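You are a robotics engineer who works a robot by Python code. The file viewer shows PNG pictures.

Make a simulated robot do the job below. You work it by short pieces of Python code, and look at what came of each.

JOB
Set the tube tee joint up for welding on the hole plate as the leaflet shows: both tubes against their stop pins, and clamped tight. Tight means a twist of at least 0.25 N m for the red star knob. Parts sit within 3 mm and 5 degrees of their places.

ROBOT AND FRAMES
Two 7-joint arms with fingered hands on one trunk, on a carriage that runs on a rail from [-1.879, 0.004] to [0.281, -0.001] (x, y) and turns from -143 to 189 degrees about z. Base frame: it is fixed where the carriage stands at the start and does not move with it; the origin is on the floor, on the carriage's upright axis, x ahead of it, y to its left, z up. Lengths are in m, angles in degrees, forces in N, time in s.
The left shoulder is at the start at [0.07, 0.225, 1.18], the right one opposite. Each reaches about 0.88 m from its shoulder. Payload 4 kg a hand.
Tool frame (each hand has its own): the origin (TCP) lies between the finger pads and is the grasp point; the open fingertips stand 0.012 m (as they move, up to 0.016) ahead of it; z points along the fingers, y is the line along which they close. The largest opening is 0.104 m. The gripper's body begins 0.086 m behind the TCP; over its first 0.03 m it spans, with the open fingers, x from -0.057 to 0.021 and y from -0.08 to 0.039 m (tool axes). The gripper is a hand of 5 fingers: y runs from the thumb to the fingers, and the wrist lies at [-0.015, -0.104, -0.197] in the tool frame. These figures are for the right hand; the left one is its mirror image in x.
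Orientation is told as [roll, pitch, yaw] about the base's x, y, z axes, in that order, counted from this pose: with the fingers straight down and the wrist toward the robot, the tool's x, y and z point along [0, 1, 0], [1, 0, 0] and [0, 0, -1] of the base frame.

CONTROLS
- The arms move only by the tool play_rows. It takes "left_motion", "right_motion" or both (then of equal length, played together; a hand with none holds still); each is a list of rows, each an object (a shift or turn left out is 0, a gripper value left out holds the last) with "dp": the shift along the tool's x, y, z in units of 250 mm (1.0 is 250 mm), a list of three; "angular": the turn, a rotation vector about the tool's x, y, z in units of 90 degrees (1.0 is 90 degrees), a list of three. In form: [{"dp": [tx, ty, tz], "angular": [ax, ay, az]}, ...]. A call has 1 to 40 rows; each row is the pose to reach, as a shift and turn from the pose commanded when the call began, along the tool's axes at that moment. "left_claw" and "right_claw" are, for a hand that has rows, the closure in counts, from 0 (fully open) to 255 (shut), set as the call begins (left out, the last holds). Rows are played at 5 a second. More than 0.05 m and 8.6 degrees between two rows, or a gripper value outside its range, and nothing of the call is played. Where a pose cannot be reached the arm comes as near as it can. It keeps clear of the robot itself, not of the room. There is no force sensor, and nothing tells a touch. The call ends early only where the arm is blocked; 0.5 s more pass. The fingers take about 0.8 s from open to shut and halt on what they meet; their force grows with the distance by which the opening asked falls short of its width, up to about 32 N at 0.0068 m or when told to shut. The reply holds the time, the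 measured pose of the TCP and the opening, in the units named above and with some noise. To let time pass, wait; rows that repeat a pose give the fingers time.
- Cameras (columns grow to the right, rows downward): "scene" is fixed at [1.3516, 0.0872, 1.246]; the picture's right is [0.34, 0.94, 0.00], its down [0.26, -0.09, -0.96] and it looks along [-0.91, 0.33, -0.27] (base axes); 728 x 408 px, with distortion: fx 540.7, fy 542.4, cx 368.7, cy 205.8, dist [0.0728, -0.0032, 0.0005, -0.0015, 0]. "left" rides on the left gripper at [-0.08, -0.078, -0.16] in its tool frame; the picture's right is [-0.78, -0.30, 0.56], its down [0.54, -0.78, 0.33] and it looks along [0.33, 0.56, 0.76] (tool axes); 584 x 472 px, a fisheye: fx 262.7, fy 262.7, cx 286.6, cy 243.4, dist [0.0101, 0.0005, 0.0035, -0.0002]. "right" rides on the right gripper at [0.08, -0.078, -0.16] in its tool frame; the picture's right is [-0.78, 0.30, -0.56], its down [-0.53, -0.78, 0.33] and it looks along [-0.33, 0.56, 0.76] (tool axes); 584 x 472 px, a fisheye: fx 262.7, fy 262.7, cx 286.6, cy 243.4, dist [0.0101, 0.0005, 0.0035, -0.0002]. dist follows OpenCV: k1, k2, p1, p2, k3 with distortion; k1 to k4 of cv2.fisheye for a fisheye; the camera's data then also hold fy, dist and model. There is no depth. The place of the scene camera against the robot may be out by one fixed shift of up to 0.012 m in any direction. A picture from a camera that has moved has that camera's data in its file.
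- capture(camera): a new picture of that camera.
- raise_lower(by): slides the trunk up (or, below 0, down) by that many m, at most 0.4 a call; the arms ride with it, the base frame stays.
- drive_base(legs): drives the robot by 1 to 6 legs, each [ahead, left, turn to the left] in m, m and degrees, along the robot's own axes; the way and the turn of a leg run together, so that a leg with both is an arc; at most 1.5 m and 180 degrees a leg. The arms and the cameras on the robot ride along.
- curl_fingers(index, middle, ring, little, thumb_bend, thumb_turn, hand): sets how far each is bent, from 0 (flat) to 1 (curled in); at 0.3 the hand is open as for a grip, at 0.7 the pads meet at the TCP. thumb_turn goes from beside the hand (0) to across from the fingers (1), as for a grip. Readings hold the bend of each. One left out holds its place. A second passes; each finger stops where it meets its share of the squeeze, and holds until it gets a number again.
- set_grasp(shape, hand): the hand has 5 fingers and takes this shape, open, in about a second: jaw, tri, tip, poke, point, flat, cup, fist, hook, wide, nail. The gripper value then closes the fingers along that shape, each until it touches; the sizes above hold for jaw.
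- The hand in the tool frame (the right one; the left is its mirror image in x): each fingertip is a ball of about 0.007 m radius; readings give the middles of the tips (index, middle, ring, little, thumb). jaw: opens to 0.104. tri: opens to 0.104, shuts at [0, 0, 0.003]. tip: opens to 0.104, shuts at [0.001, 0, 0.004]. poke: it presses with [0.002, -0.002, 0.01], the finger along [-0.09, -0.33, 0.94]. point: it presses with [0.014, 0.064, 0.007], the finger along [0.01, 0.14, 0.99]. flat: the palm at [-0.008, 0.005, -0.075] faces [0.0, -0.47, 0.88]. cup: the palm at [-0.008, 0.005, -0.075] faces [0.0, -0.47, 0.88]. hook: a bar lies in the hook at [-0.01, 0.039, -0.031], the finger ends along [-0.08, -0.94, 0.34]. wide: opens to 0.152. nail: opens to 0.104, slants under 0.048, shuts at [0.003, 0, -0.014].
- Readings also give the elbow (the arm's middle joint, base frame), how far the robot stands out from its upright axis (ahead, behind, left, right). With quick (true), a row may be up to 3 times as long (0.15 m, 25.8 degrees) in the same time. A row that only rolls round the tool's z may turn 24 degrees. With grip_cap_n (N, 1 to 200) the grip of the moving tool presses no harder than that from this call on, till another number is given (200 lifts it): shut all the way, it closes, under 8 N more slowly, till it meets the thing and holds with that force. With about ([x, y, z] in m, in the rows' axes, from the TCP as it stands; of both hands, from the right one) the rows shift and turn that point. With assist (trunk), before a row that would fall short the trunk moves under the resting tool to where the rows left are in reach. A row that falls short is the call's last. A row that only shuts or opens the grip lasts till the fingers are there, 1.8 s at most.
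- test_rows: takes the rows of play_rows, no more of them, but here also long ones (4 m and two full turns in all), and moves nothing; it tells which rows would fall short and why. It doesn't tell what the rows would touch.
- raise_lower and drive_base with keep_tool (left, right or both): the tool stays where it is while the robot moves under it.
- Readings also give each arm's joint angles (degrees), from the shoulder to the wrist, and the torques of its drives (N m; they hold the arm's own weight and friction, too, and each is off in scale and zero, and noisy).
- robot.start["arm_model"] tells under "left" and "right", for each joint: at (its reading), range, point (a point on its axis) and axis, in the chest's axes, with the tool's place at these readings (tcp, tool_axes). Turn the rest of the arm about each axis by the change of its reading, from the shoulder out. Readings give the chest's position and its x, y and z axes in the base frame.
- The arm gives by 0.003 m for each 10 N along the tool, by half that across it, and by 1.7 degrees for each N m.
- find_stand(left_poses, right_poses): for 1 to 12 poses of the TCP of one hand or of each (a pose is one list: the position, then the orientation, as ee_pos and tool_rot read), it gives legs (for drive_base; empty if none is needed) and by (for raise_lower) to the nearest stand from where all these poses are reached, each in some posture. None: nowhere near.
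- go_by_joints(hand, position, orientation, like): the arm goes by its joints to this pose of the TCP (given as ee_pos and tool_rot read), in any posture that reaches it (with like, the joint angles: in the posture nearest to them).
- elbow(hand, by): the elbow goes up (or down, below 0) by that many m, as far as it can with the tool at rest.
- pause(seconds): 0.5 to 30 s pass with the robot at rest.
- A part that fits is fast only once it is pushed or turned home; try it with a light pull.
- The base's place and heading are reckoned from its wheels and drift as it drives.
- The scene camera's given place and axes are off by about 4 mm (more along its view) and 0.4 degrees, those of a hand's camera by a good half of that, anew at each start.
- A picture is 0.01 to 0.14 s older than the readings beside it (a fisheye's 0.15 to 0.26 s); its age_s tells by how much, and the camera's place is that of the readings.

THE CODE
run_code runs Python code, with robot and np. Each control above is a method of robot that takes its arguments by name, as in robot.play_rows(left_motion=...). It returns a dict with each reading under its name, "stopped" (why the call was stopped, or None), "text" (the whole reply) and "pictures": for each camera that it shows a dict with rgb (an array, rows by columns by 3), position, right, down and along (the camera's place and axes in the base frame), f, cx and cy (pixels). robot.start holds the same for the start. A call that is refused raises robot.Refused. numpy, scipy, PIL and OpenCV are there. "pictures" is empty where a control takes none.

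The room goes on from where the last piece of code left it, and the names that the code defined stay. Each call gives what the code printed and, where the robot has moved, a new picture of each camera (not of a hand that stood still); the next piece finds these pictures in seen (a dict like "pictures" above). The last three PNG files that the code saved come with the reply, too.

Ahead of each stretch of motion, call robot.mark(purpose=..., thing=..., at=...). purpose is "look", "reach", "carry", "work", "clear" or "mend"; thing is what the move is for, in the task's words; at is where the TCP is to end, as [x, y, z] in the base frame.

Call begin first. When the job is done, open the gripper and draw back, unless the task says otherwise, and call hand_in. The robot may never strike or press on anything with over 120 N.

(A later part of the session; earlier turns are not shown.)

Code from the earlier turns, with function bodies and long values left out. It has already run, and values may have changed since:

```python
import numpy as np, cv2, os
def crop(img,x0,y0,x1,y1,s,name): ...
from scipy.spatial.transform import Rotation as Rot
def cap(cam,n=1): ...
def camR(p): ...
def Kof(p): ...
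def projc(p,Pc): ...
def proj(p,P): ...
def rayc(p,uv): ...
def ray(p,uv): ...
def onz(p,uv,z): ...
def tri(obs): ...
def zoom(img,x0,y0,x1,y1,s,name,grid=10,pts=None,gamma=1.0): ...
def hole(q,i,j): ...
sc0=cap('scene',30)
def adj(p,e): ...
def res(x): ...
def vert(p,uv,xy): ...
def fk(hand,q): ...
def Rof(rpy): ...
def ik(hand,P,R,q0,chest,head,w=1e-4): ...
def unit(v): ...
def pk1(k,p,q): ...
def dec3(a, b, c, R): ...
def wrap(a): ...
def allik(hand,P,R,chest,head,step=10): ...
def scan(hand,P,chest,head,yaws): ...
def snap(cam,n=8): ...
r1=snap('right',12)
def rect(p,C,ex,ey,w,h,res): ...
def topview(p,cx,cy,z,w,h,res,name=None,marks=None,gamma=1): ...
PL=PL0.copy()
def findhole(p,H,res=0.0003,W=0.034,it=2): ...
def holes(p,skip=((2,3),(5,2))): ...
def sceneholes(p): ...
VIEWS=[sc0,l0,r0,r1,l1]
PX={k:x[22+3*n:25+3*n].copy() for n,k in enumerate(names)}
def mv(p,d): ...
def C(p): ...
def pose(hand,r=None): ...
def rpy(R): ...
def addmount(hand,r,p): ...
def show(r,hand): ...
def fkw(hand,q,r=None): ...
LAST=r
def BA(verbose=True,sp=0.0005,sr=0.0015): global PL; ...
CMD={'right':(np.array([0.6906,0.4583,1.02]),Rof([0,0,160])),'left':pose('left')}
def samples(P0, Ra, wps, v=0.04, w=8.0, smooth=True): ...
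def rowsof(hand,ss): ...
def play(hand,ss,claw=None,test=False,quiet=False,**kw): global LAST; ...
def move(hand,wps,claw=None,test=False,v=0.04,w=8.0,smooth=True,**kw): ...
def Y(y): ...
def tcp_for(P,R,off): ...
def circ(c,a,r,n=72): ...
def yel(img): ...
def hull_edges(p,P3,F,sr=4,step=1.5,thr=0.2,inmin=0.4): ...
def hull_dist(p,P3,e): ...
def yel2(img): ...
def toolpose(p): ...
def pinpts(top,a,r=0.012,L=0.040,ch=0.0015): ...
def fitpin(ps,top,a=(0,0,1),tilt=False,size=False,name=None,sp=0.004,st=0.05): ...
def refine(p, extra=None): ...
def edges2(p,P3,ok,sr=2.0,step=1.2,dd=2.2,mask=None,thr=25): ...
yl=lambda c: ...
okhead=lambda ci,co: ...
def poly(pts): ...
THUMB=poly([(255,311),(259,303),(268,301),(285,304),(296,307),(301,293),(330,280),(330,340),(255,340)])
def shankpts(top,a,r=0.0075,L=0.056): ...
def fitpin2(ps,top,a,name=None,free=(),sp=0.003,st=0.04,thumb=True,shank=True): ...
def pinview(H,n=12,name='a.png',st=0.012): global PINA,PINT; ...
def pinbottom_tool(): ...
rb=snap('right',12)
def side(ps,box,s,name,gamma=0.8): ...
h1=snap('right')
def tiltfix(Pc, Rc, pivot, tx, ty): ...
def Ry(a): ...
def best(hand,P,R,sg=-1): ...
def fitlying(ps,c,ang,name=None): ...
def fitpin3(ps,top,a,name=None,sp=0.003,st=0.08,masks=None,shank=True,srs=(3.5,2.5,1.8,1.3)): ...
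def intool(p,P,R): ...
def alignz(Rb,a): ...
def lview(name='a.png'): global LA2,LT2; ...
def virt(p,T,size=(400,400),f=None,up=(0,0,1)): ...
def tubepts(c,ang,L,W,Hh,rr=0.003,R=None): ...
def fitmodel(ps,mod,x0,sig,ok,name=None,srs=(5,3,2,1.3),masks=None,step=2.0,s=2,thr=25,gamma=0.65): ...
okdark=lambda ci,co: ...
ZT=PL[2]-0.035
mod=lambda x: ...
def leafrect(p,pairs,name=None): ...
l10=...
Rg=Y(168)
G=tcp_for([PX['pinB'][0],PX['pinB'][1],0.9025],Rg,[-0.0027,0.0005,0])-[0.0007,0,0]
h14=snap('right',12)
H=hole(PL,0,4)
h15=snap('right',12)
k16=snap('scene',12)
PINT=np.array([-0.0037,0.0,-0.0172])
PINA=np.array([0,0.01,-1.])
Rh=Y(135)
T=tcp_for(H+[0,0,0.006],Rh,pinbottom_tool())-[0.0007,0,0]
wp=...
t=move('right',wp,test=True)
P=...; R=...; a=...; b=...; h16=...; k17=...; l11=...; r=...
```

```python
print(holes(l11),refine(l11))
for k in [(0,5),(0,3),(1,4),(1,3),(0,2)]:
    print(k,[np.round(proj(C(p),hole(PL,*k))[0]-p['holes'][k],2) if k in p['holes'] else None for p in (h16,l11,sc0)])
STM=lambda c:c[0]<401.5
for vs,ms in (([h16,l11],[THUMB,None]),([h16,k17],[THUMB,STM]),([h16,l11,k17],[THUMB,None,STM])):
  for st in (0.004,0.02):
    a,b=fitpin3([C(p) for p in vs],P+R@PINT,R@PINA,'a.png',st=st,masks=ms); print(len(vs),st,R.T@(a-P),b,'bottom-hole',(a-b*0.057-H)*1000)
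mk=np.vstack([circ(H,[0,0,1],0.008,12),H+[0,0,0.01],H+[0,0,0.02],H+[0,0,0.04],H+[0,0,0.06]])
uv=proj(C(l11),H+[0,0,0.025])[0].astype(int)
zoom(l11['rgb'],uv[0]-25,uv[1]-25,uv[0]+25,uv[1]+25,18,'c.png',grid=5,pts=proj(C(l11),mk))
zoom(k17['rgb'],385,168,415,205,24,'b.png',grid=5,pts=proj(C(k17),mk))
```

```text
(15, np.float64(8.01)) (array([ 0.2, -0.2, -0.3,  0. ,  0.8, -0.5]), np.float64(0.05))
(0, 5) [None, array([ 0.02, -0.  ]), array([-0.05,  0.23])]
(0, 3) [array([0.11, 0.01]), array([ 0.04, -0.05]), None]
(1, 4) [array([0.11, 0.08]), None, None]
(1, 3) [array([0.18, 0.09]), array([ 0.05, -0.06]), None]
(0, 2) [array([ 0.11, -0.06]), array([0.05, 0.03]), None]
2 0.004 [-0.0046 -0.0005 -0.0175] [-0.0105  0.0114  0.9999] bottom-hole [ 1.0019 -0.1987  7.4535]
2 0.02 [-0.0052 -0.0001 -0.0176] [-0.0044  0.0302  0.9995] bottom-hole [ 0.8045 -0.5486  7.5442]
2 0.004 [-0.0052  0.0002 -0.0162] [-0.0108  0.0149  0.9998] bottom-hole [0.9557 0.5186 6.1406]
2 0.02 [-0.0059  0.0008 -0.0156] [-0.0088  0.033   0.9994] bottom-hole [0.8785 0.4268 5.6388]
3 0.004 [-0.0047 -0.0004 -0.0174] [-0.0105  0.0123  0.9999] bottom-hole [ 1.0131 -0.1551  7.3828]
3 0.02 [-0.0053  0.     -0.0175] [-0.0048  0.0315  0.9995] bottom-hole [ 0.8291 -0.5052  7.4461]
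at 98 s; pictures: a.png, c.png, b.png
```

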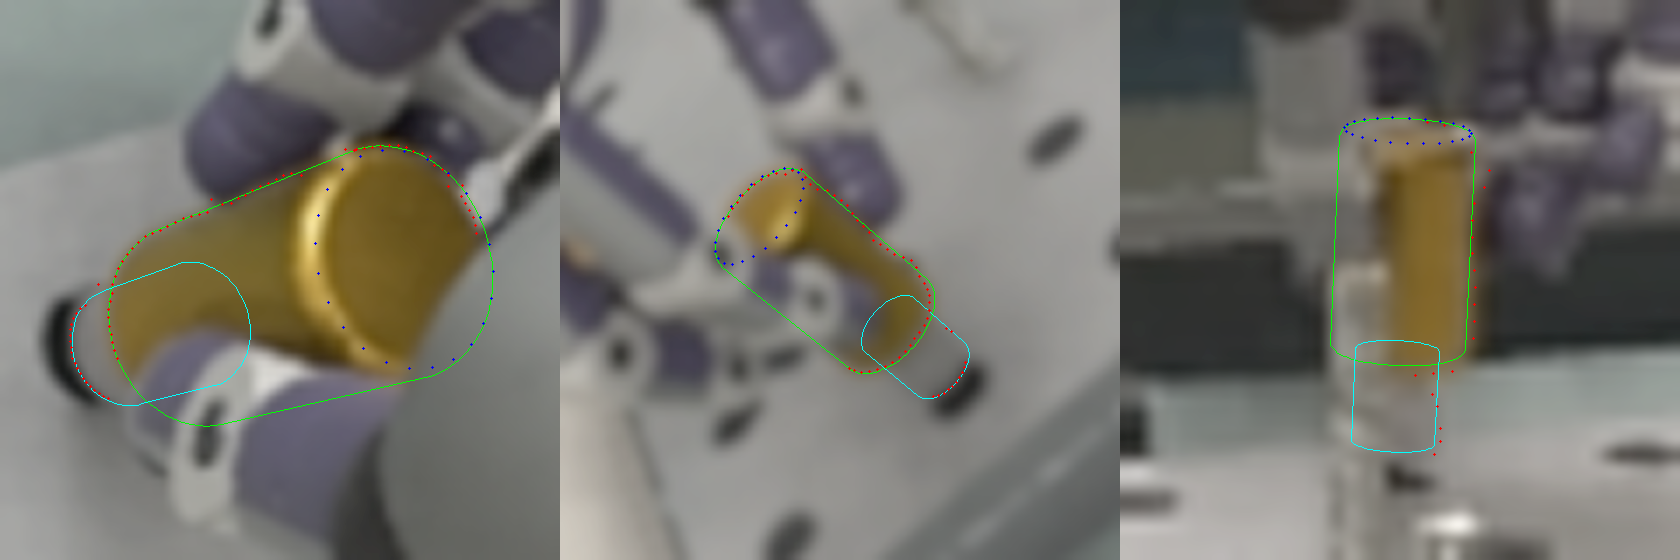

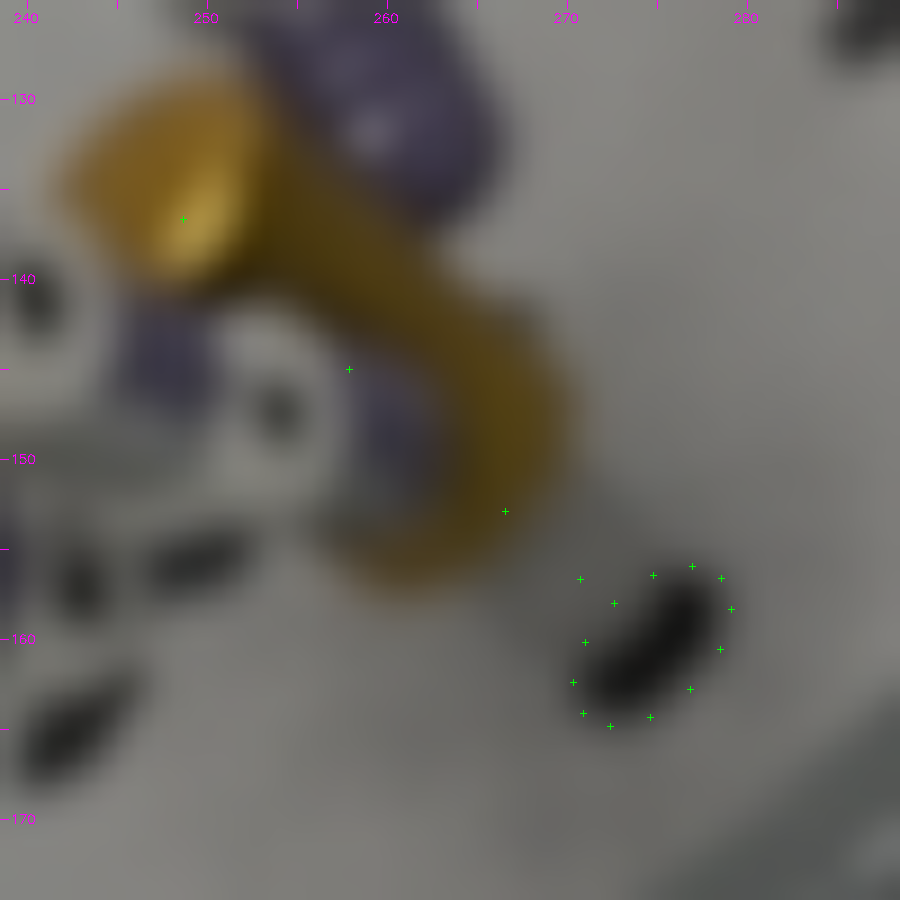

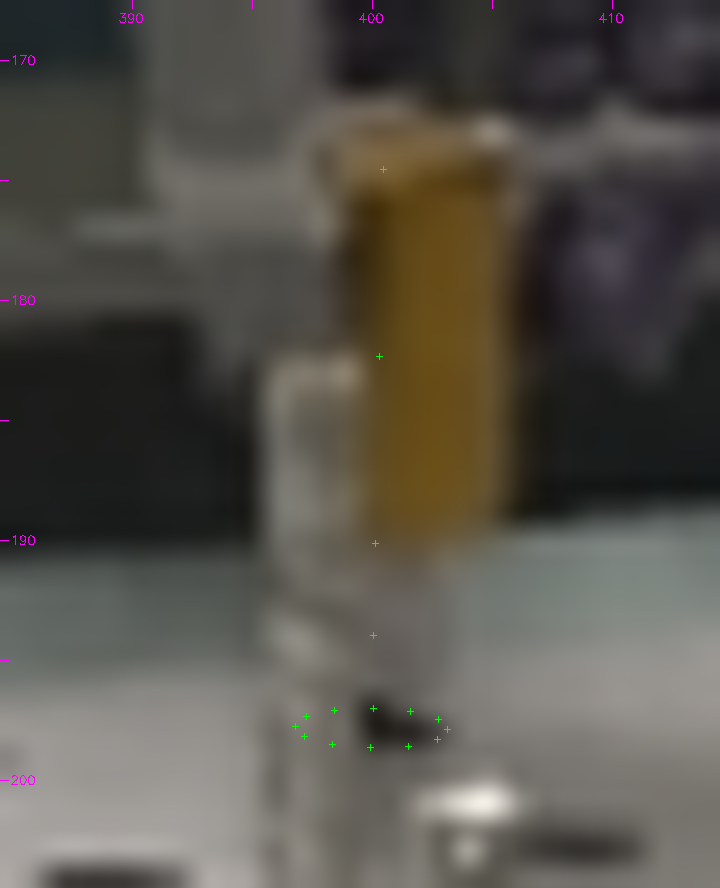

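```python
T1,Rh=tiltfix(*CMD['right'],H+[0,0,0.006],-0.004,0.018); T1=T1+[-0.0009,0,0]
r=play('right',[(T1-[0,0,z],Rh) for z in (0.001,0.003,0.005,0.007,0.009,0.011,0.012)])
h17=snap('right',12); print(holes(h17),refine(h17)); k18=snap('scene',12); l12=snap('left',12); l12['d']=l11['d']
side([h16,h17],(240,250,320,340),7,'b.png')
P,R=toolpose(h17); a,b=fitpin3([C(h17),C(l12),C(k18)],P+R@np.array([-0.005,0,-0.017]),[0,0,1],'a.png',st=0.015,masks=[THUMB,None,STM],shank=False); print(P,R.T@(a-P),b,'bottom-hole',(a-b*0.057-H)*1000)
```

```text
t 100.0 stop None pos [0.1423, 0.6097, 0.9292] rot [-0.5, -0.8, 135.1] w 0.0125
  q [67.6, 6.9, -83.1, 71.2, 55.8, -50.4, 18.7] tau [24.75, -3.93, 9.39, 3.31, 0.0, 0.88, 0.19] elbow [0.4932, 0.3664, 1.1529] chest z 1.2795
  bend [0.66, 0.64, 0.7, 0.7, 0.62, 1.0] tips [[0.0059, 0.0101, 0.004], [-0.0122, 0.0148, 0.0043], [-0.0274, 0.0072, 0.0006], [-0.0431, 0.0094, -0.0123], [-0.0012, -0.0174, 0.0033]]
  err mm [-0.4 -0.3 -0.5] deg [-0.11 -0.02  0.1 ] rows 7
(10, np.float64(7.96)) (array([ 0.8, -0.1,  0.4, -0.6, -0.9,  0.8]), np.float64(0.08))
[0.1428 0.6101 0.9294] [-0.0061  0.     -0.017 ] [-0.0051  0.0149  0.9999] bottom-hole [ 0.2557  0.4587 -7.008 ]
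at 100 s; pictures: scene, right, b.png, a.png
```

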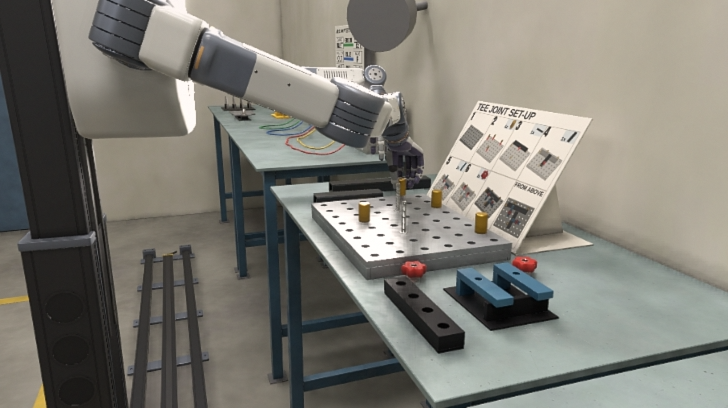

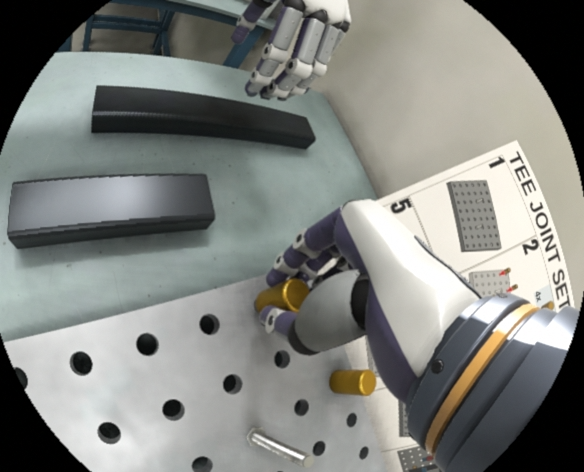

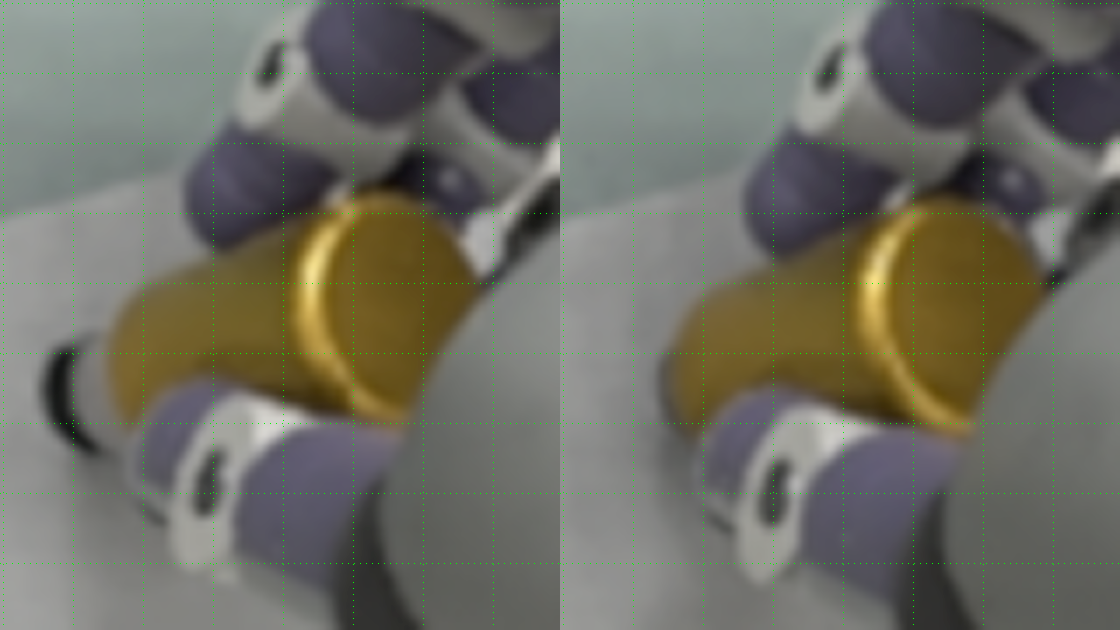

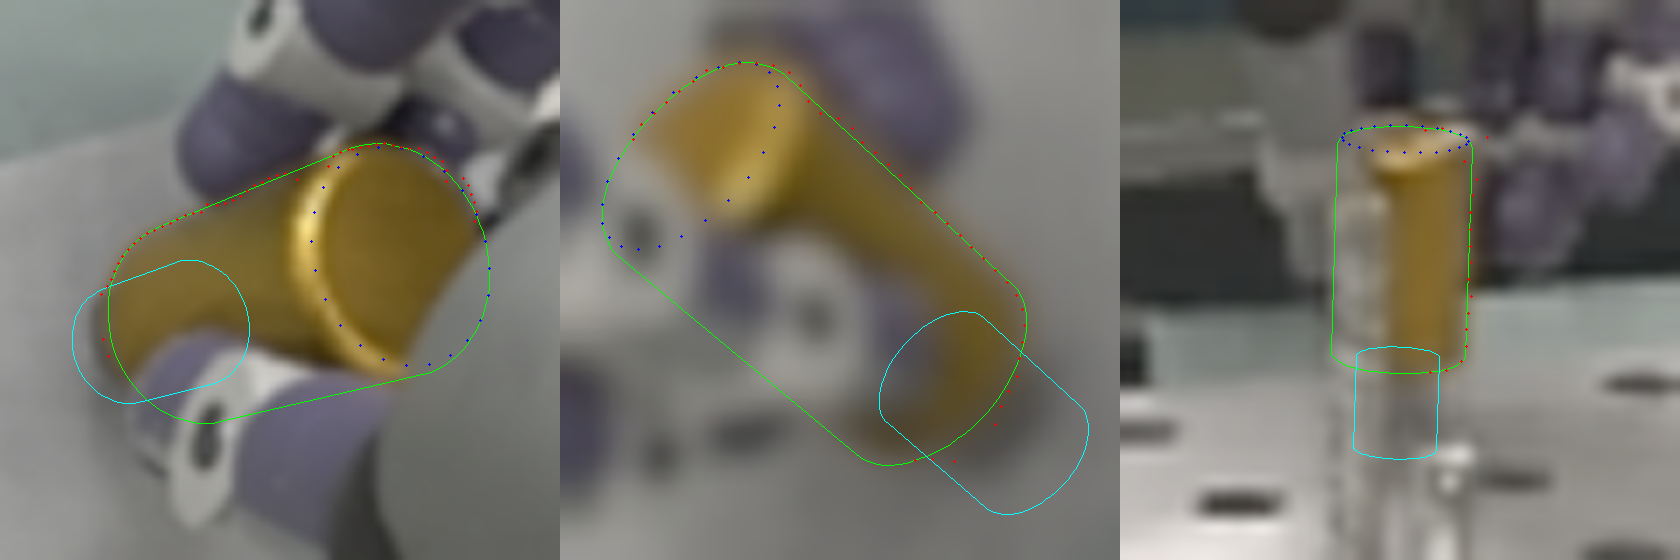

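```python
T2=CMD['right'][0]
r=play('right',[(T2-[0,0,z],Rh) for z in (0.003,0.0065,0.009,0.011,0.012)])
h18=snap('right',12); addmount('right',r,h18); print(holes(h18),refine(h18)); k19=snap('scene',12); l13=snap('left',12); l13['d']=l11['d']
P,R=toolpose(h18); a,b=fitpin3([C(h18),C(l13),C(k19)],H+[0,0,0.04],[0,0,1],'a.png',st=0.015,masks=[THUMB,None,STM],shank=False); print(P,R.T@(a-P),b,'top-hole',(a-H)*1000)
RC=Y(90); print(PX['cl1hole'],PX['cl2hole'])
T3=CMD['right'][0]
wpR=[(T3+[0,0,0.045],Y(135),0.025),(T3+[0.05,-0.02,0.085],Y(132)),(np.array([0.55,0.52,1.02]),Y(102)),(np.array([0.675,0.52,1.0]),RC)]
t=move('right',wpR+[(np.array([0.675,0.52,0.905]),RC)],test=True)
```

```text
t 101.2 stop None pos [0.1409, 0.6096, 0.9201] rot [-0.5, -0.8, 135.0] w 0.0126
  q [66.6, 6.4, -83.3, 69.9, 55.3, -49.3, 18.3] tau [21.27, -3.01, 6.85, 2.94, -0.28, 0.72, 0.23] elbow [0.4903, 0.363, 1.1466] chest z 1.28
  bend [0.67, 0.65, 0.7, 0.7, 0.62, 1.0] tips [[0.0059, 0.0101, 0.004], [-0.0124, 0.0135, 0.0027], [-0.0274, 0.0072, 0.0006], [-0.0431, 0.0094, -0.0123], [-0.0009, -0.0186, 0.0031]]
  err mm [-1.8 -0.4  2.4] deg [-0.11 -0.02 -0.  ] rows 5
(9, np.float64(8.01)) (array([ 1.1,  1.4, -0.6,  0.6, -0. ,  0.9]), np.float64(0.1))
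[0.1419 0.6104 0.9191] [-0.0064  0.0001 -0.0157] [-0.0042  0.018   0.9998] top-hole [-0.6975  1.8623 38.4186]
[0.6722 0.5212 0.9068] [0.6723 0.591  0.9067]
20 rows: every row is in reach
right fingertips at the last pose, as now bent (base frame): [[0.669, 0.531, 0.901], [0.687, 0.534, 0.902], [0.702, 0.527, 0.905], [0.718, 0.529, 0.917], [0.676, 0.502, 0.902]]
at 101 s; pictures: scene, right, a.png
```

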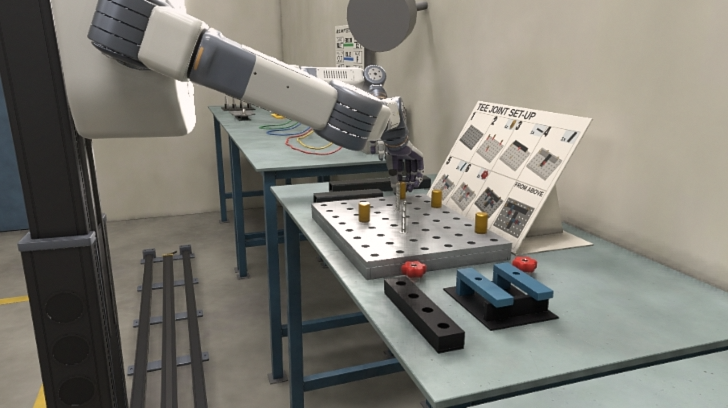

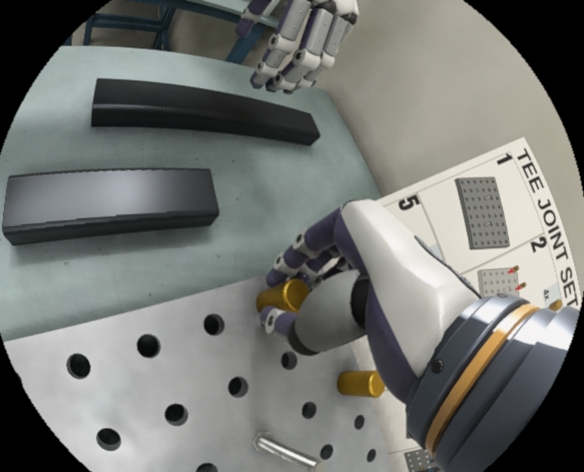

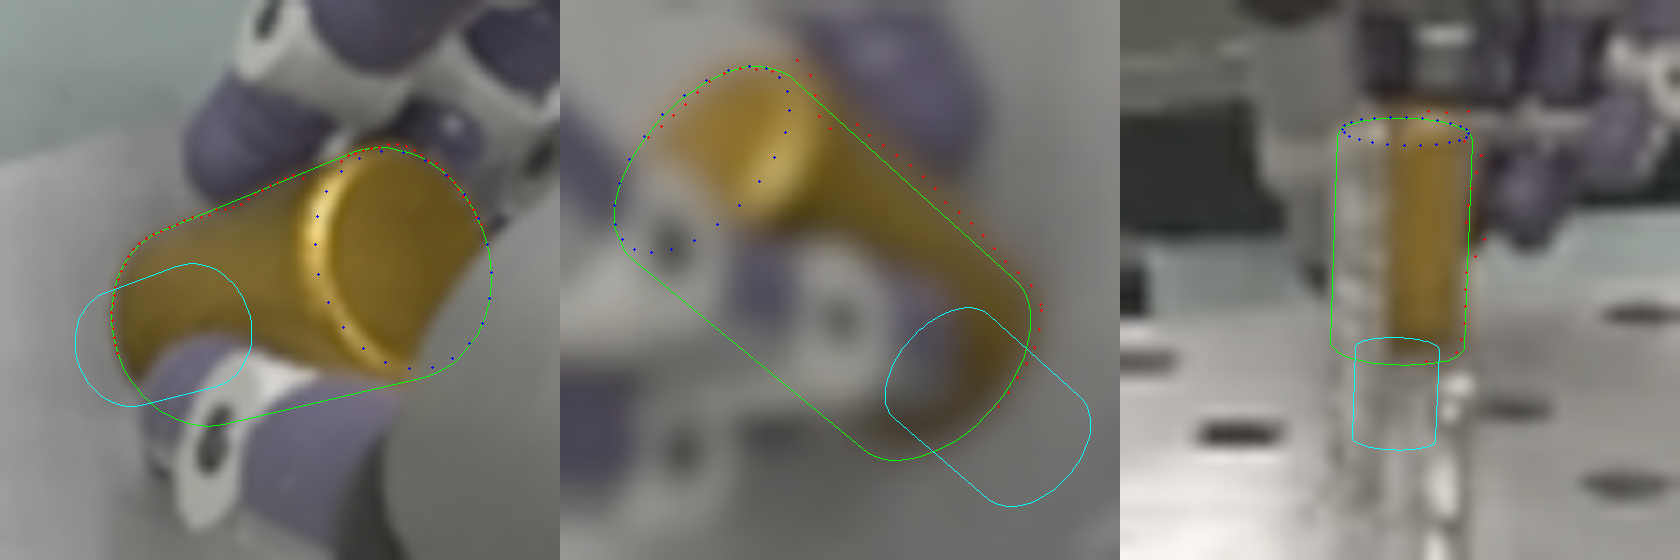

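```python
VIEWS.append(h16)
mod=lambda x:tubepts(np.array([x[0],x[1],x[6]+x[5]/2]),x[2],x[3],x[4],x[5])
vs=[virt(C(p),[-0.08,0.645,0.875],(300,220)) for p in (r1,rb,h16,l11)]
TL_=fitmodel(vs,mod,[-0.0804,0.6467,1.511,0.30,0.05,0.03,ZT],[.004,.004,.03,.0003,.002,.002,.001],okdark,'a.png',srs=(3,2,1.3)); print(TL_,np.degrees(TL_[2]))
vs=[virt(C(p),[0.03,0.51,0.875],(260,220)) for p in (r1,rb,h16,l11)]
TS_=fitmodel(vs,mod,[0.03,0.5121,1.5038,0.18,0.05,0.03,ZT],[.004,.004,.03,.0003,.002,.002,.001],okdark,'b.png',srs=(3,2,1.3)); print(TS_,np.degrees(TS_[2]))
def play2(sl,sr,lc=None,rc=None,**kw):
    global LAST
    n=max(len(sl),len(sr)); sl=sl+[sl[-1]]*(n-len(sl)); sr=sr+[sr[-1]]*(n-len(sr))
    a=dict(left_motion=rowsof('left',sl),right_motion=rowsof('right',sr))
    if lc is not None: a['left_claw']=int(lc)
    if rc is not None: a['right_claw']=int(rc)
    r=robot.play_rows(**a,**kw); LAST=r; CMD['left']=sl[-1]; CMD['right']=sr[-1]
    for h in('left','right'): show(r,h); print('  err mm',((pose(h)[0]-CMD[h][0])*1000).round(1))
    return r
RL=Y(np.degrees(TL_[2])-90); GL=tcp_for([TL_[0],TL_[1],ZT+0.0165],RL,[0.007,0,0]); print(GL)
robot.mark(purpose='clear',thing='stop pin',at=(T3+[0,0,0.05]).tolist())
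r=play('right',[(T3+[0,0,0.0015],Rh)]*3,claw=130,quiet=True); print(r['right_width'])
robot.mark(purpose='reach',thing='long tube',at=GL.tolist())
sr=samples(*CMD['right'],wpR); sl=samples(*CMD['left'],[(GL+[0,0,0.035],RL,0.012),(GL,RL,0.008)])
r=play2(sl,sr)
l14=snap('left',12); addmount('left',r,l14); print(holes(l14),refine(l14)); P,R=toolpose(l14); print(P,rpy(R),'tube centre in tool',R.T@(np.array([TL_[0],TL_[1],ZT+0.015])-P))
```

```text
[-0.0813  0.6475  1.5121  0.3005  0.0495  0.0278  0.8611] 86.63713390124416
[0.03   0.5123 1.5028 0.1803 0.0491 0.0284 0.8613] 86.1022572218734
[-0.0818  0.6405  0.878 ]
  err mm [ 0.6  0.2 -1.1] deg [-0.18 -0.09  0.1 ] rows 3
0.0482
t 106.4 stop None pos [-0.0815, 0.6411, 0.8773] rot [0.1, -0.1, -3.7] w 0.0772
  q [59.9, 35.7, -57.3, 35.6, 102.1, -82.9, -100.3] tau [18.02, 3.61, 5.57, 2.91, 0.58, -0.16, -0.2] elbow [-0.169, 0.3517, 1.1481] chest z 1.2824
  bend [0.39, 0.39, 0.4, 0.42, 0.41, 0.98] tips [[-0.0053, 0.0474, 0.004], [0.0109, 0.0458, 0.0039], [0.0271, 0.0467, 0.0], [0.0415, 0.0463, -0.0134], [-0.0005, -0.0483, 0.0036]]
  err mm [ 0.3  0.6 -0.7]
t 106.4 stop None pos [0.6751, 0.5207, 1.0002] rot [-0.1, 0.1, 90.2] w 0.0509
  q [60.3, 77.3, -70.0, 102.4, 65.8, -48.5, 27.0] tau [14.14, 7.8, 9.34, 1.74, -0.3, 0.64, 0.34] elbow [0.7807, 0.1114, 1.244] chest z 1.2824
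  bend [0.51, 0.5, 0.51, 0.51, 0.5, 1.0] tips [[0.0061, 0.0319, 0.0042], [-0.0124, 0.0327, 0.004], [-0.027, 0.033, 0.0009], [-0.0434, 0.0352, -0.012], [0.0001, -0.0332, 0.0025]]
  err mm [0.1 0.7 0.2]
(10, np.float64(8.18)) (array([ 0.2,  0.1,  0.6,  0.1, -1.6,  0.2]), np.float64(0.05))
[-0.0816  0.6415  0.8778] [ 0.1232 -0.1624 -3.7028] tube centre in tool [ 0.006  -0.0002  0.0013]
at 106 s; pictures: scene, right, left
```

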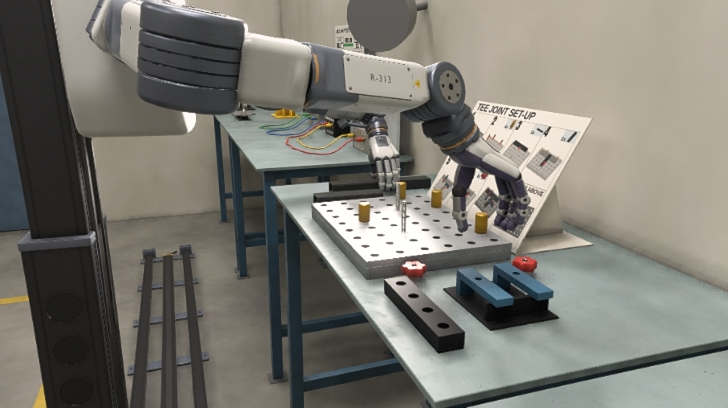

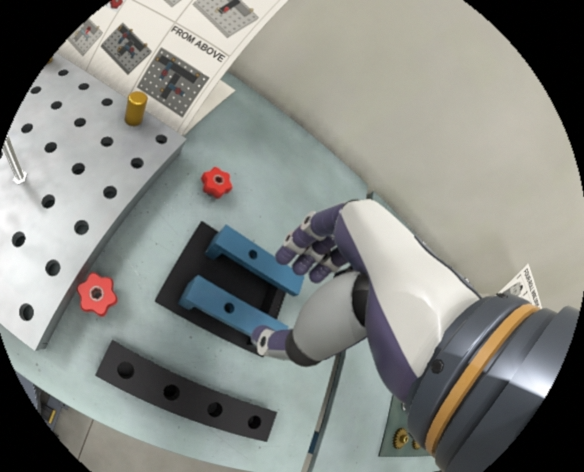

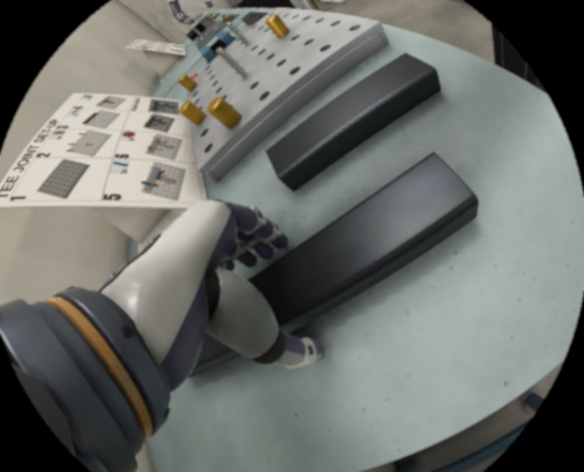

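```python
r=play('left',[(GL,RL)]*9,claw=255,grip_cap_n=200)
l15=snap('left',12)
def plate(x,y,z=0):
    c,s=np.cos(PL[3]),np.sin(PL[3]); a=x-0.175; b=y-0.125; return np.array([PL[0]+c*a-s*b,PL[1]+s*a+c*b,PL[2]+z])
robot.mark(purpose='carry',thing='long tube',at=plate(0.168,0.213,0.0165).tolist())
r=move('left',[(GL+[0,0,0.02],RL,0.008)])
l16=snap('left',12); addmount('left',r,l16); print(holes(l16),refine(l16)); k20=snap('scene',12)
side([l15,l16],(170,130,500,400),2.5,'a.png',0.6)
zoom(k20['rgb'],315,150,445,210,9,'b.png',gamma=0.6)
```

```text
t 109.5 stop None pos [-0.0815, 0.6408, 0.8773] rot [0.1, -0.1, -3.7] w 0.0388
  q [59.8, 35.8, -57.3, 35.8, 102.1, -82.9, -100.2] tau [17.8, 3.94, 5.72, 2.75, 0.66, -0.06, -0.09] elbow [-0.169, 0.3517, 1.1481] chest z 1.2824
  bend [0.53, 0.53, 0.53, 0.47, 0.57, 1.0] tips [[-0.0063, 0.0297, 0.0044], [0.011, 0.0305, 0.0042], [0.0277, 0.0297, 0.0008], [0.0431, 0.0381, -0.012], [-0.0001, -0.0286, 0.0038]]
  err mm [ 0.3  0.3 -0.7] deg [ 0.09 -0.11 -0.34] rows 9
t 111.3 stop None pos [-0.0809, 0.6406, 0.8973] rot [0.0, 0.0, -3.4] w 0.0384
  q [60.2, 38.0, -56.6, 40.8, 101.9, -83.7, -96.3] tau [22.87, 5.3, 8.46, 4.18, 1.5, -0.26, -0.11] elbow [-0.176, 0.3454, 1.1532] chest z 1.2817
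  bend [0.53, 0.53, 0.53, 0.48, 0.55, 1.0] tips [[-0.0059, 0.0303, 0.0039], [0.011, 0.0305, 0.0042], [0.0277, 0.029, 0.0017], [0.0436, 0.0383, -0.0122], [-0.0014, -0.0291, 0.0026]]
  err mm [ 0.9  0.1 -0.7] deg [ 0.    0.   -0.04] rows 5
(12, np.float64(8.26)) (array([-0.5,  0.3,  0.1, -0.6,  0.4,  0.9]), np.float64(0.08))
at 111 s; pictures: scene, left, a.png, b.png
```

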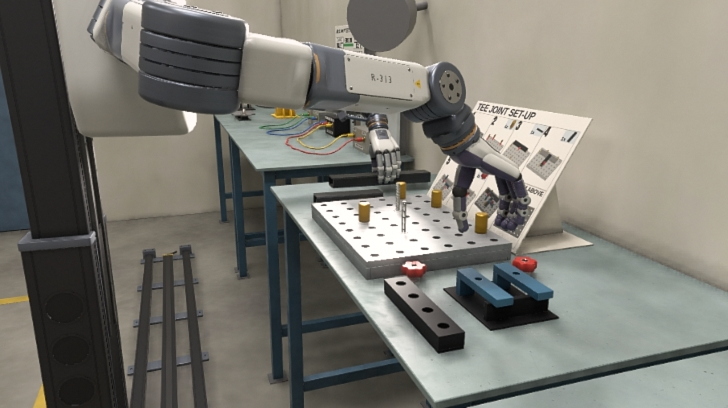

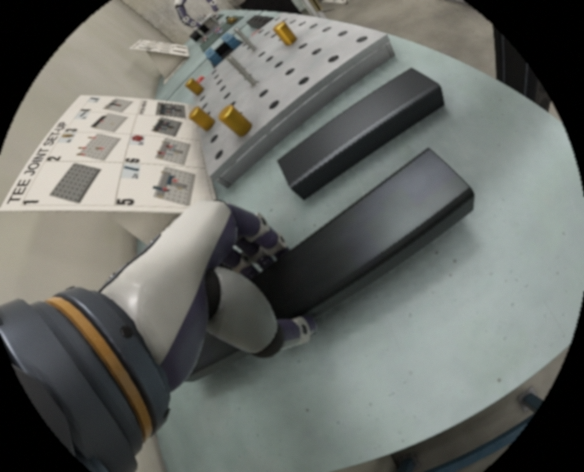

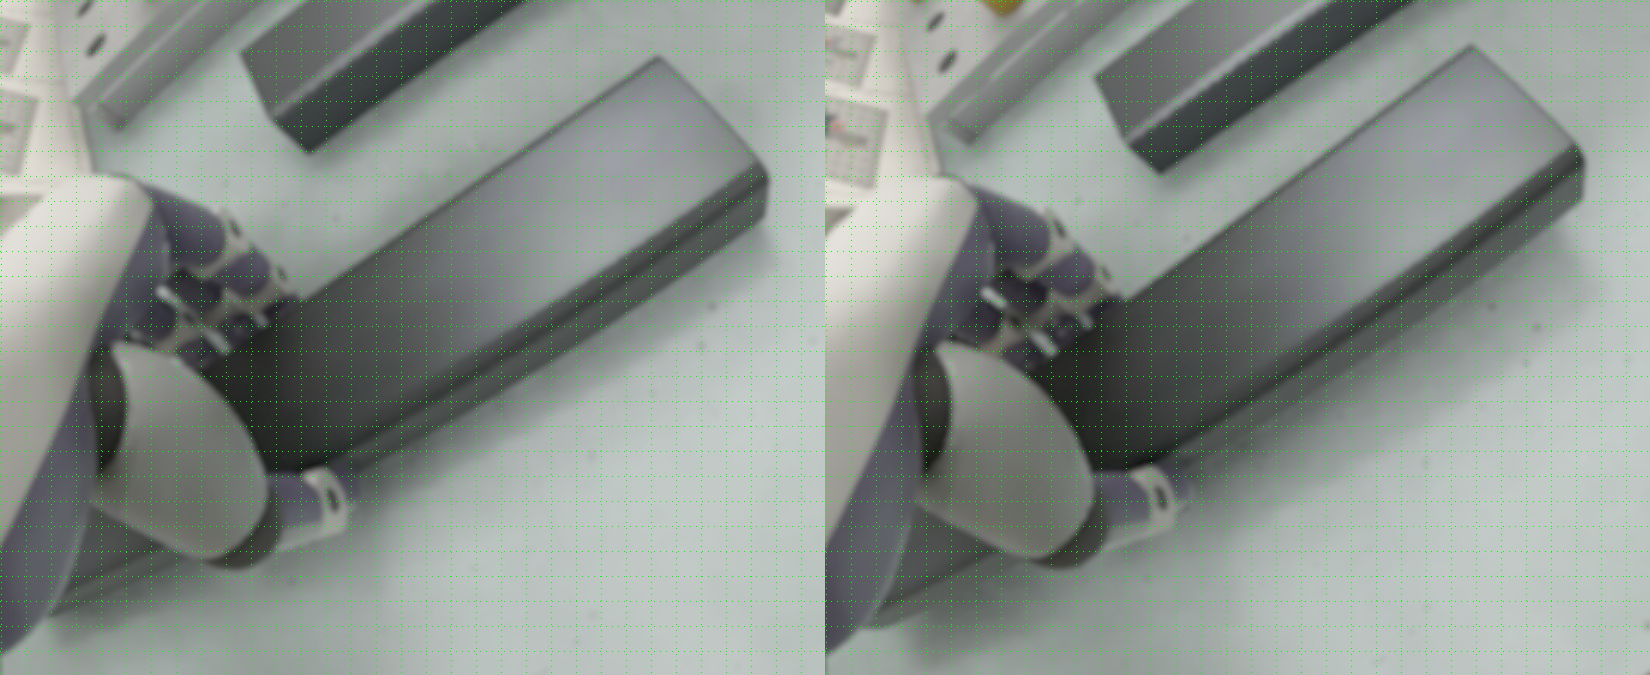

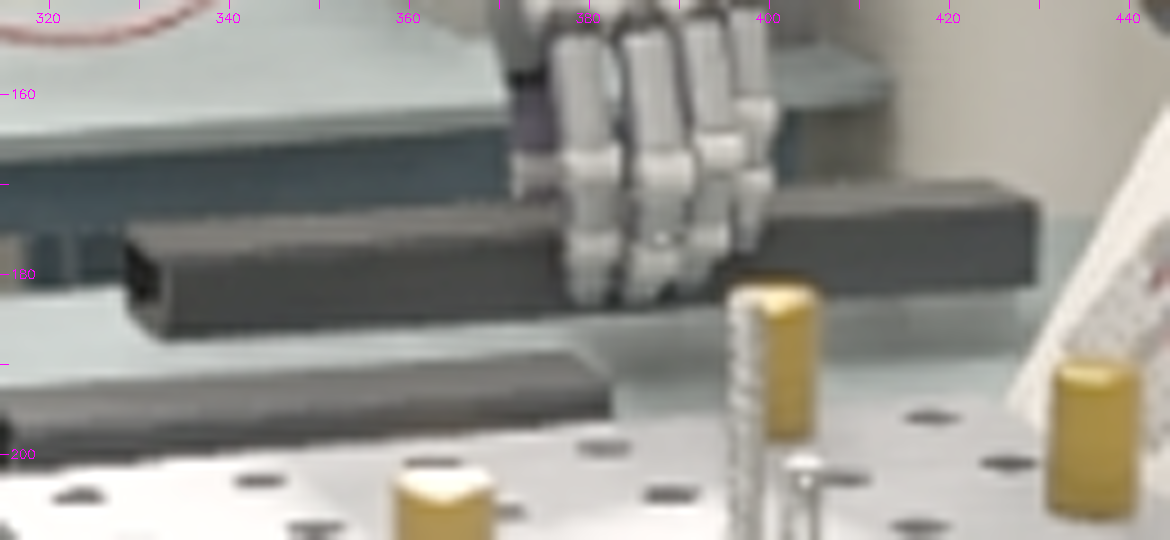

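```python
LHAND=poly([(0,290),(100,285),(195,195),(240,195),(275,215),(298,245),(290,262),(262,285),(285,312),(322,308),(325,340),(280,360),(225,345),(205,345),(190,390),(150,472),(0,472)])
def vmask(p,v,m): return lambda c:m(proj(p,v['position']+ray(v,c)[0])[0])
def fittube(ps,c,R,L,masks,name=None,size=(420,260),sp=0.004,sa=0.04,W=0.0495,Hh=0.029,srs=(5,3,2,1.3),s=1.5,flat=False):
    vs=[virt(p,c,size if p['cam']!='scene' else (220,120)) for p in ps]
    ms=[None if m is None else vmask(p,v,m) for p,v,m in zip(ps,vs,masks)]
    Rx=lambda x:Rot.from_rotvec(x[3:]).as_matrix()@R
    mod=lambda x:tubepts(x[:3],0,L,W,Hh,R=Rx(x))
    sg=[sp,sp,1e-5 if flat else sp,1e-5 if flat else sa,1e-5 if flat else sa,sa]
    x=fitmodel(vs,mod,np.r_[c,0,0,0],sg,lambda ci,co: ci.mean()<co.mean()-22 and ci.mean()<125 and np.ptp(ci)<25,name,srs=srs,masks=ms,s=s)
    return x[:3],Rx(x)
P,R=toolpose(l16); Rt=Rot.from_euler('z',TL_[2]+0.03).as_matrix()
c,Rt=fittube([C(l16),C(k20)],np.array([TL_[0],TL_[1],ZT+0.034]),Rt,0.30,[LHAND,lambda u:(371<u[0]<406)or(u[1]<174.5 and u[0]<390)],'a.png',size=(560,400))
print(c,Rot.from_matrix(Rt).as_euler('xyz',degrees=True)); TC=R.T@(c-P); TR=R.T@Rt; print(TC)
def tool_for(c,Rt): Rw=Rt@TR.T; return c-Rw@TC,Rw
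offL=CMD['left'][0]-P; print(offL)
Rfin=Rot.from_euler('z',np.pi+PL[3]).as_matrix()
Th,Rth=tool_for(plate(0.162+0.007,0.213-0.007,0.015+0.05),Rfin); print(Th,rpy(Rth))
wp=[(GL+[0,-0.005,0.085],RL,0.025),(np.array([-0.04,0.625,0.99]),Y(25)),(np.array([0.06,0.615,0.992]),Y(70)),(np.array([0.17,0.62,0.99]),Rth),(Th+[-0.03,0,0.025],Rth),(Th,Rth,0.015)]
ss=samples(*CMD['left'],wp,0.035,7)
for Ps,Rs in ss:
    X=tubepts(Ps+Rs@TC,0,0.3,0.05,0.03,R=Rs@TR); e=[Ps+Rs@TC+(Rs@TR)[:,0]*s*0.15 for s in(1,-1)]
    print(Ps.round(3),e[0].round(3),e[1].round(3),X[:,2].min().round(3))
t=play('left',ss,test=True)
```

```text
[-0.0814  0.6456  0.8928] [-6.3987  0.5472 88.9889]
[0.0042 0.     0.0046]
[-0.0001 -0.0009  0.0006]
[0.3204 0.6188 0.966 ] [ 0.2602  6.4069 87.4466]
[-0.082  0.64   0.905] [-0.079  0.794  0.899] [-0.084  0.494  0.902] 0.882
[-0.082  0.639  0.924] [-0.079  0.793  0.918] [-0.084  0.493  0.92 ] 0.9
[-0.081  0.637  0.947] [-0.079  0.791  0.941] [-0.083  0.491  0.944] 0.924
[-0.077  0.635  0.963] [-0.083  0.789  0.957] [-0.071  0.489  0.96 ] 0.94
[-0.068  0.632  0.972] [-0.09   0.785  0.966] [-0.047  0.488  0.968] 0.948
[-0.058  0.63   0.978] [-0.098  0.779  0.972] [-0.021  0.489  0.975] 0.955
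[-0.048  0.627  0.984] [-0.105  0.77   0.979] [0.006 0.492 0.981] 0.961
[-0.037  0.625  0.989] [-0.11   0.761  0.983] [0.033 0.497 0.986] 0.966
[-0.023  0.623  0.99 ] [-0.111  0.749  0.984] [0.061 0.504 0.987] 0.967
[-0.008  0.622  0.991] [-0.111  0.737  0.985] [0.09  0.513 0.987] 0.967
[0.007 0.62  0.991] [-0.108  0.722  0.985] [0.117 0.524 0.988] 0.968
[0.022 0.619 0.991] [-0.105  0.707  0.985] [0.142 0.536 0.988] 0.968
[0.037 0.617 0.992] [-0.099  0.69   0.986] [0.166 0.549 0.988] 0.968
[0.053 0.616 0.992] [-0.09   0.672  0.986] [0.189 0.563 0.989] 0.968
[0.077 0.616 0.992] [-0.071  0.656  0.986] [0.218 0.578 0.989] 0.969
[0.11  0.617 0.991] [-0.042  0.643  0.985] [0.253 0.593 0.988] 0.969
[0.143 0.619 0.99 ] [-0.01   0.631  0.985] [0.289 0.607 0.987] 0.97
[0.177 0.62  0.99 ] [0.023 0.622 0.985] [0.323 0.617 0.986] 0.97
[0.211 0.62  0.99 ] [0.057 0.62  0.986] [0.357 0.619 0.986] 0.971
[0.244 0.619 0.991] [0.09  0.619 0.986] [0.39  0.619 0.986] 0.971
[0.276 0.619 0.99 ] [0.121 0.619 0.985] [0.421 0.618 0.985] 0.97
[0.297 0.619 0.985] [0.142 0.619 0.98 ] [0.442 0.618 0.98 ] 0.965
[0.309 0.619 0.976] [0.154 0.619 0.971] [0.454 0.618 0.971] 0.956
[0.317 0.619 0.969] [0.163 0.619 0.964] [0.463 0.618 0.964] 0.949
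[0.32  0.619 0.966] [0.166 0.619 0.961] [0.466 0.618 0.961] 0.946
25 rows: every row is in reach
left fingertips at the last pose, as now bent (base frame): [[0.328, 0.648, 0.958], [0.311, 0.648, 0.958], [0.294, 0.648, 0.961], [0.28, 0.66, 0.973], [0.321, 0.589, 0.965]]
at 111 s; pictures: scene, a.png
```

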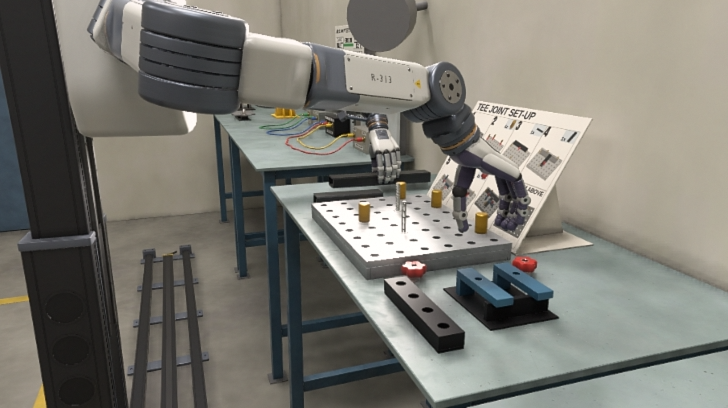

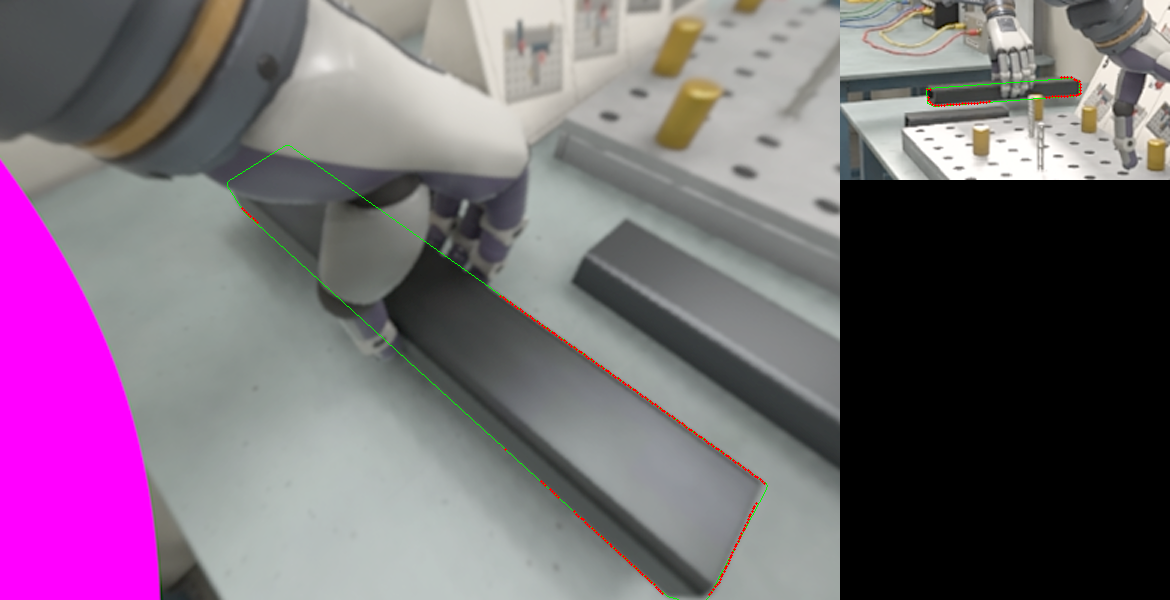

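```python
def fittube(ps,c,R,L,masks,name=None,size=(420,260),sp=0.004,sa=0.04,sroll=0.002,W=0.0495,Hh=0.029,srs=(5,3,2,1.3),s=1.5,flat=False):
    vs=[virt(p,c,size if p['cam']!='scene' else (220,120)) for p in ps]
    ms=[None if m is None else vmask(p,v,m) for p,v,m in zip(ps,vs,masks)]
    Rx=lambda x:R@Rot.from_rotvec(x[3:]).as_matrix()
    mod=lambda x:tubepts(x[:3],0,L,W,Hh,R=Rx(x))
    sg=[sp,sp,1e-5 if flat else sp,1e-5 if flat else sroll,1e-5 if flat else sa,sa]
    x=fitmodel(vs,mod,np.r_[c,0,0,0],sg,lambda ci,co: ci.mean()<co.mean()-22 and ci.mean()<125 and np.ptp(ci)<25,name,srs=srs,masks=ms,s=s)
    return x[:3],Rx(x)
Rt=Rot.from_euler('z',TL_[2]+0.04).as_matrix()
c,Rt=fittube([C(l16),C(k20)],np.array([TL_[0],TL_[1],ZT+0.034]),Rt,0.30,[LHAND,lambda u:(371<u[0]<406)or(u[1]<174.5 and u[0]<390)],'a.png',size=(560,460))
print(c,Rot.from_matrix(Rt).as_euler('xyz',degrees=True)); TC=R.T@(c-P); TR=R.T@Rt; print(TC)
Th,Rth=tool_for(plate(0.162+0.007,0.213-0.007,0.015+0.052),Rfin); print(Th,rpy(Rth))
wp=[(GL+[0,-0.005,0.085],RL,0.025),(np.array([-0.04,0.625,0.99]),Y(25)),(np.array([0.06,0.615,0.992]),Y(70)),(np.array([0.17,0.62,0.99]),Rth),(Th+[-0.03,0,0.025],Rth),(Th,Rth,0.015)]
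t=move('left',wp,v=0.035,w=7,test=True)
if 'every row' in t['text']:
    r=move('left',wp,v=0.035,w=7)
    l17=snap('left',12); addmount('left',r,l17); print(holes(l17),refine(l17)); k21=snap('scene',12)
    side([l16,l17],(170,130,500,400),2.5,'b.png',0.6)
    zoom(k21['rgb'],370,140,520,250,8,'c.png',gamma=0.7)
```

```text
[-0.0813  0.6454  0.893 ] [-0.1021 -0.0051 89.3863]
[0.0039 0.0001 0.0044]
[0.3201 0.6181 0.9679] [-0.0294  0.0928 87.0642]
25 rows: every row is in reach
left fingertips at the last pose, as now bent (base frame): [[0.328, 0.647, 0.963], [0.311, 0.648, 0.963], [0.294, 0.648, 0.966], [0.28, 0.658, 0.979], [0.32, 0.589, 0.964]]
t 117.1 stop None pos [0.3231, 0.6182, 0.9679] rot [0.2, 0.1, 86.9] w 0.038
  q [63.2, 5.9, -72.4, 78.8, 26.6, -83.2, 67.4] tau [22.81, -3.86, 10.65, 5.55, -1.84, 0.74, -0.18] elbow [0.0081, 0.3911, 1.1332] chest z 1.2795
  bend [0.53, 0.53, 0.53, 0.49, 0.55, 1.0] tips [[-0.0062, 0.0277, 0.0037], [0.011, 0.0305, 0.0042], [0.0267, 0.0302, 0.0014], [0.0427, 0.0369, -0.0126], [-0.0002, -0.0298, 0.0032]]
  err mm [3.  0.1 0. ] deg [ 0.    0.23 -0.16] rows 25
(16, np.float64(7.82)) (array([-0.3,  0.3, -0.9,  0.7,  0.9,  1.2]), np.float64(0.07))
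at 117 s; pictures: scene, left, a.png, b.png, c.png
```

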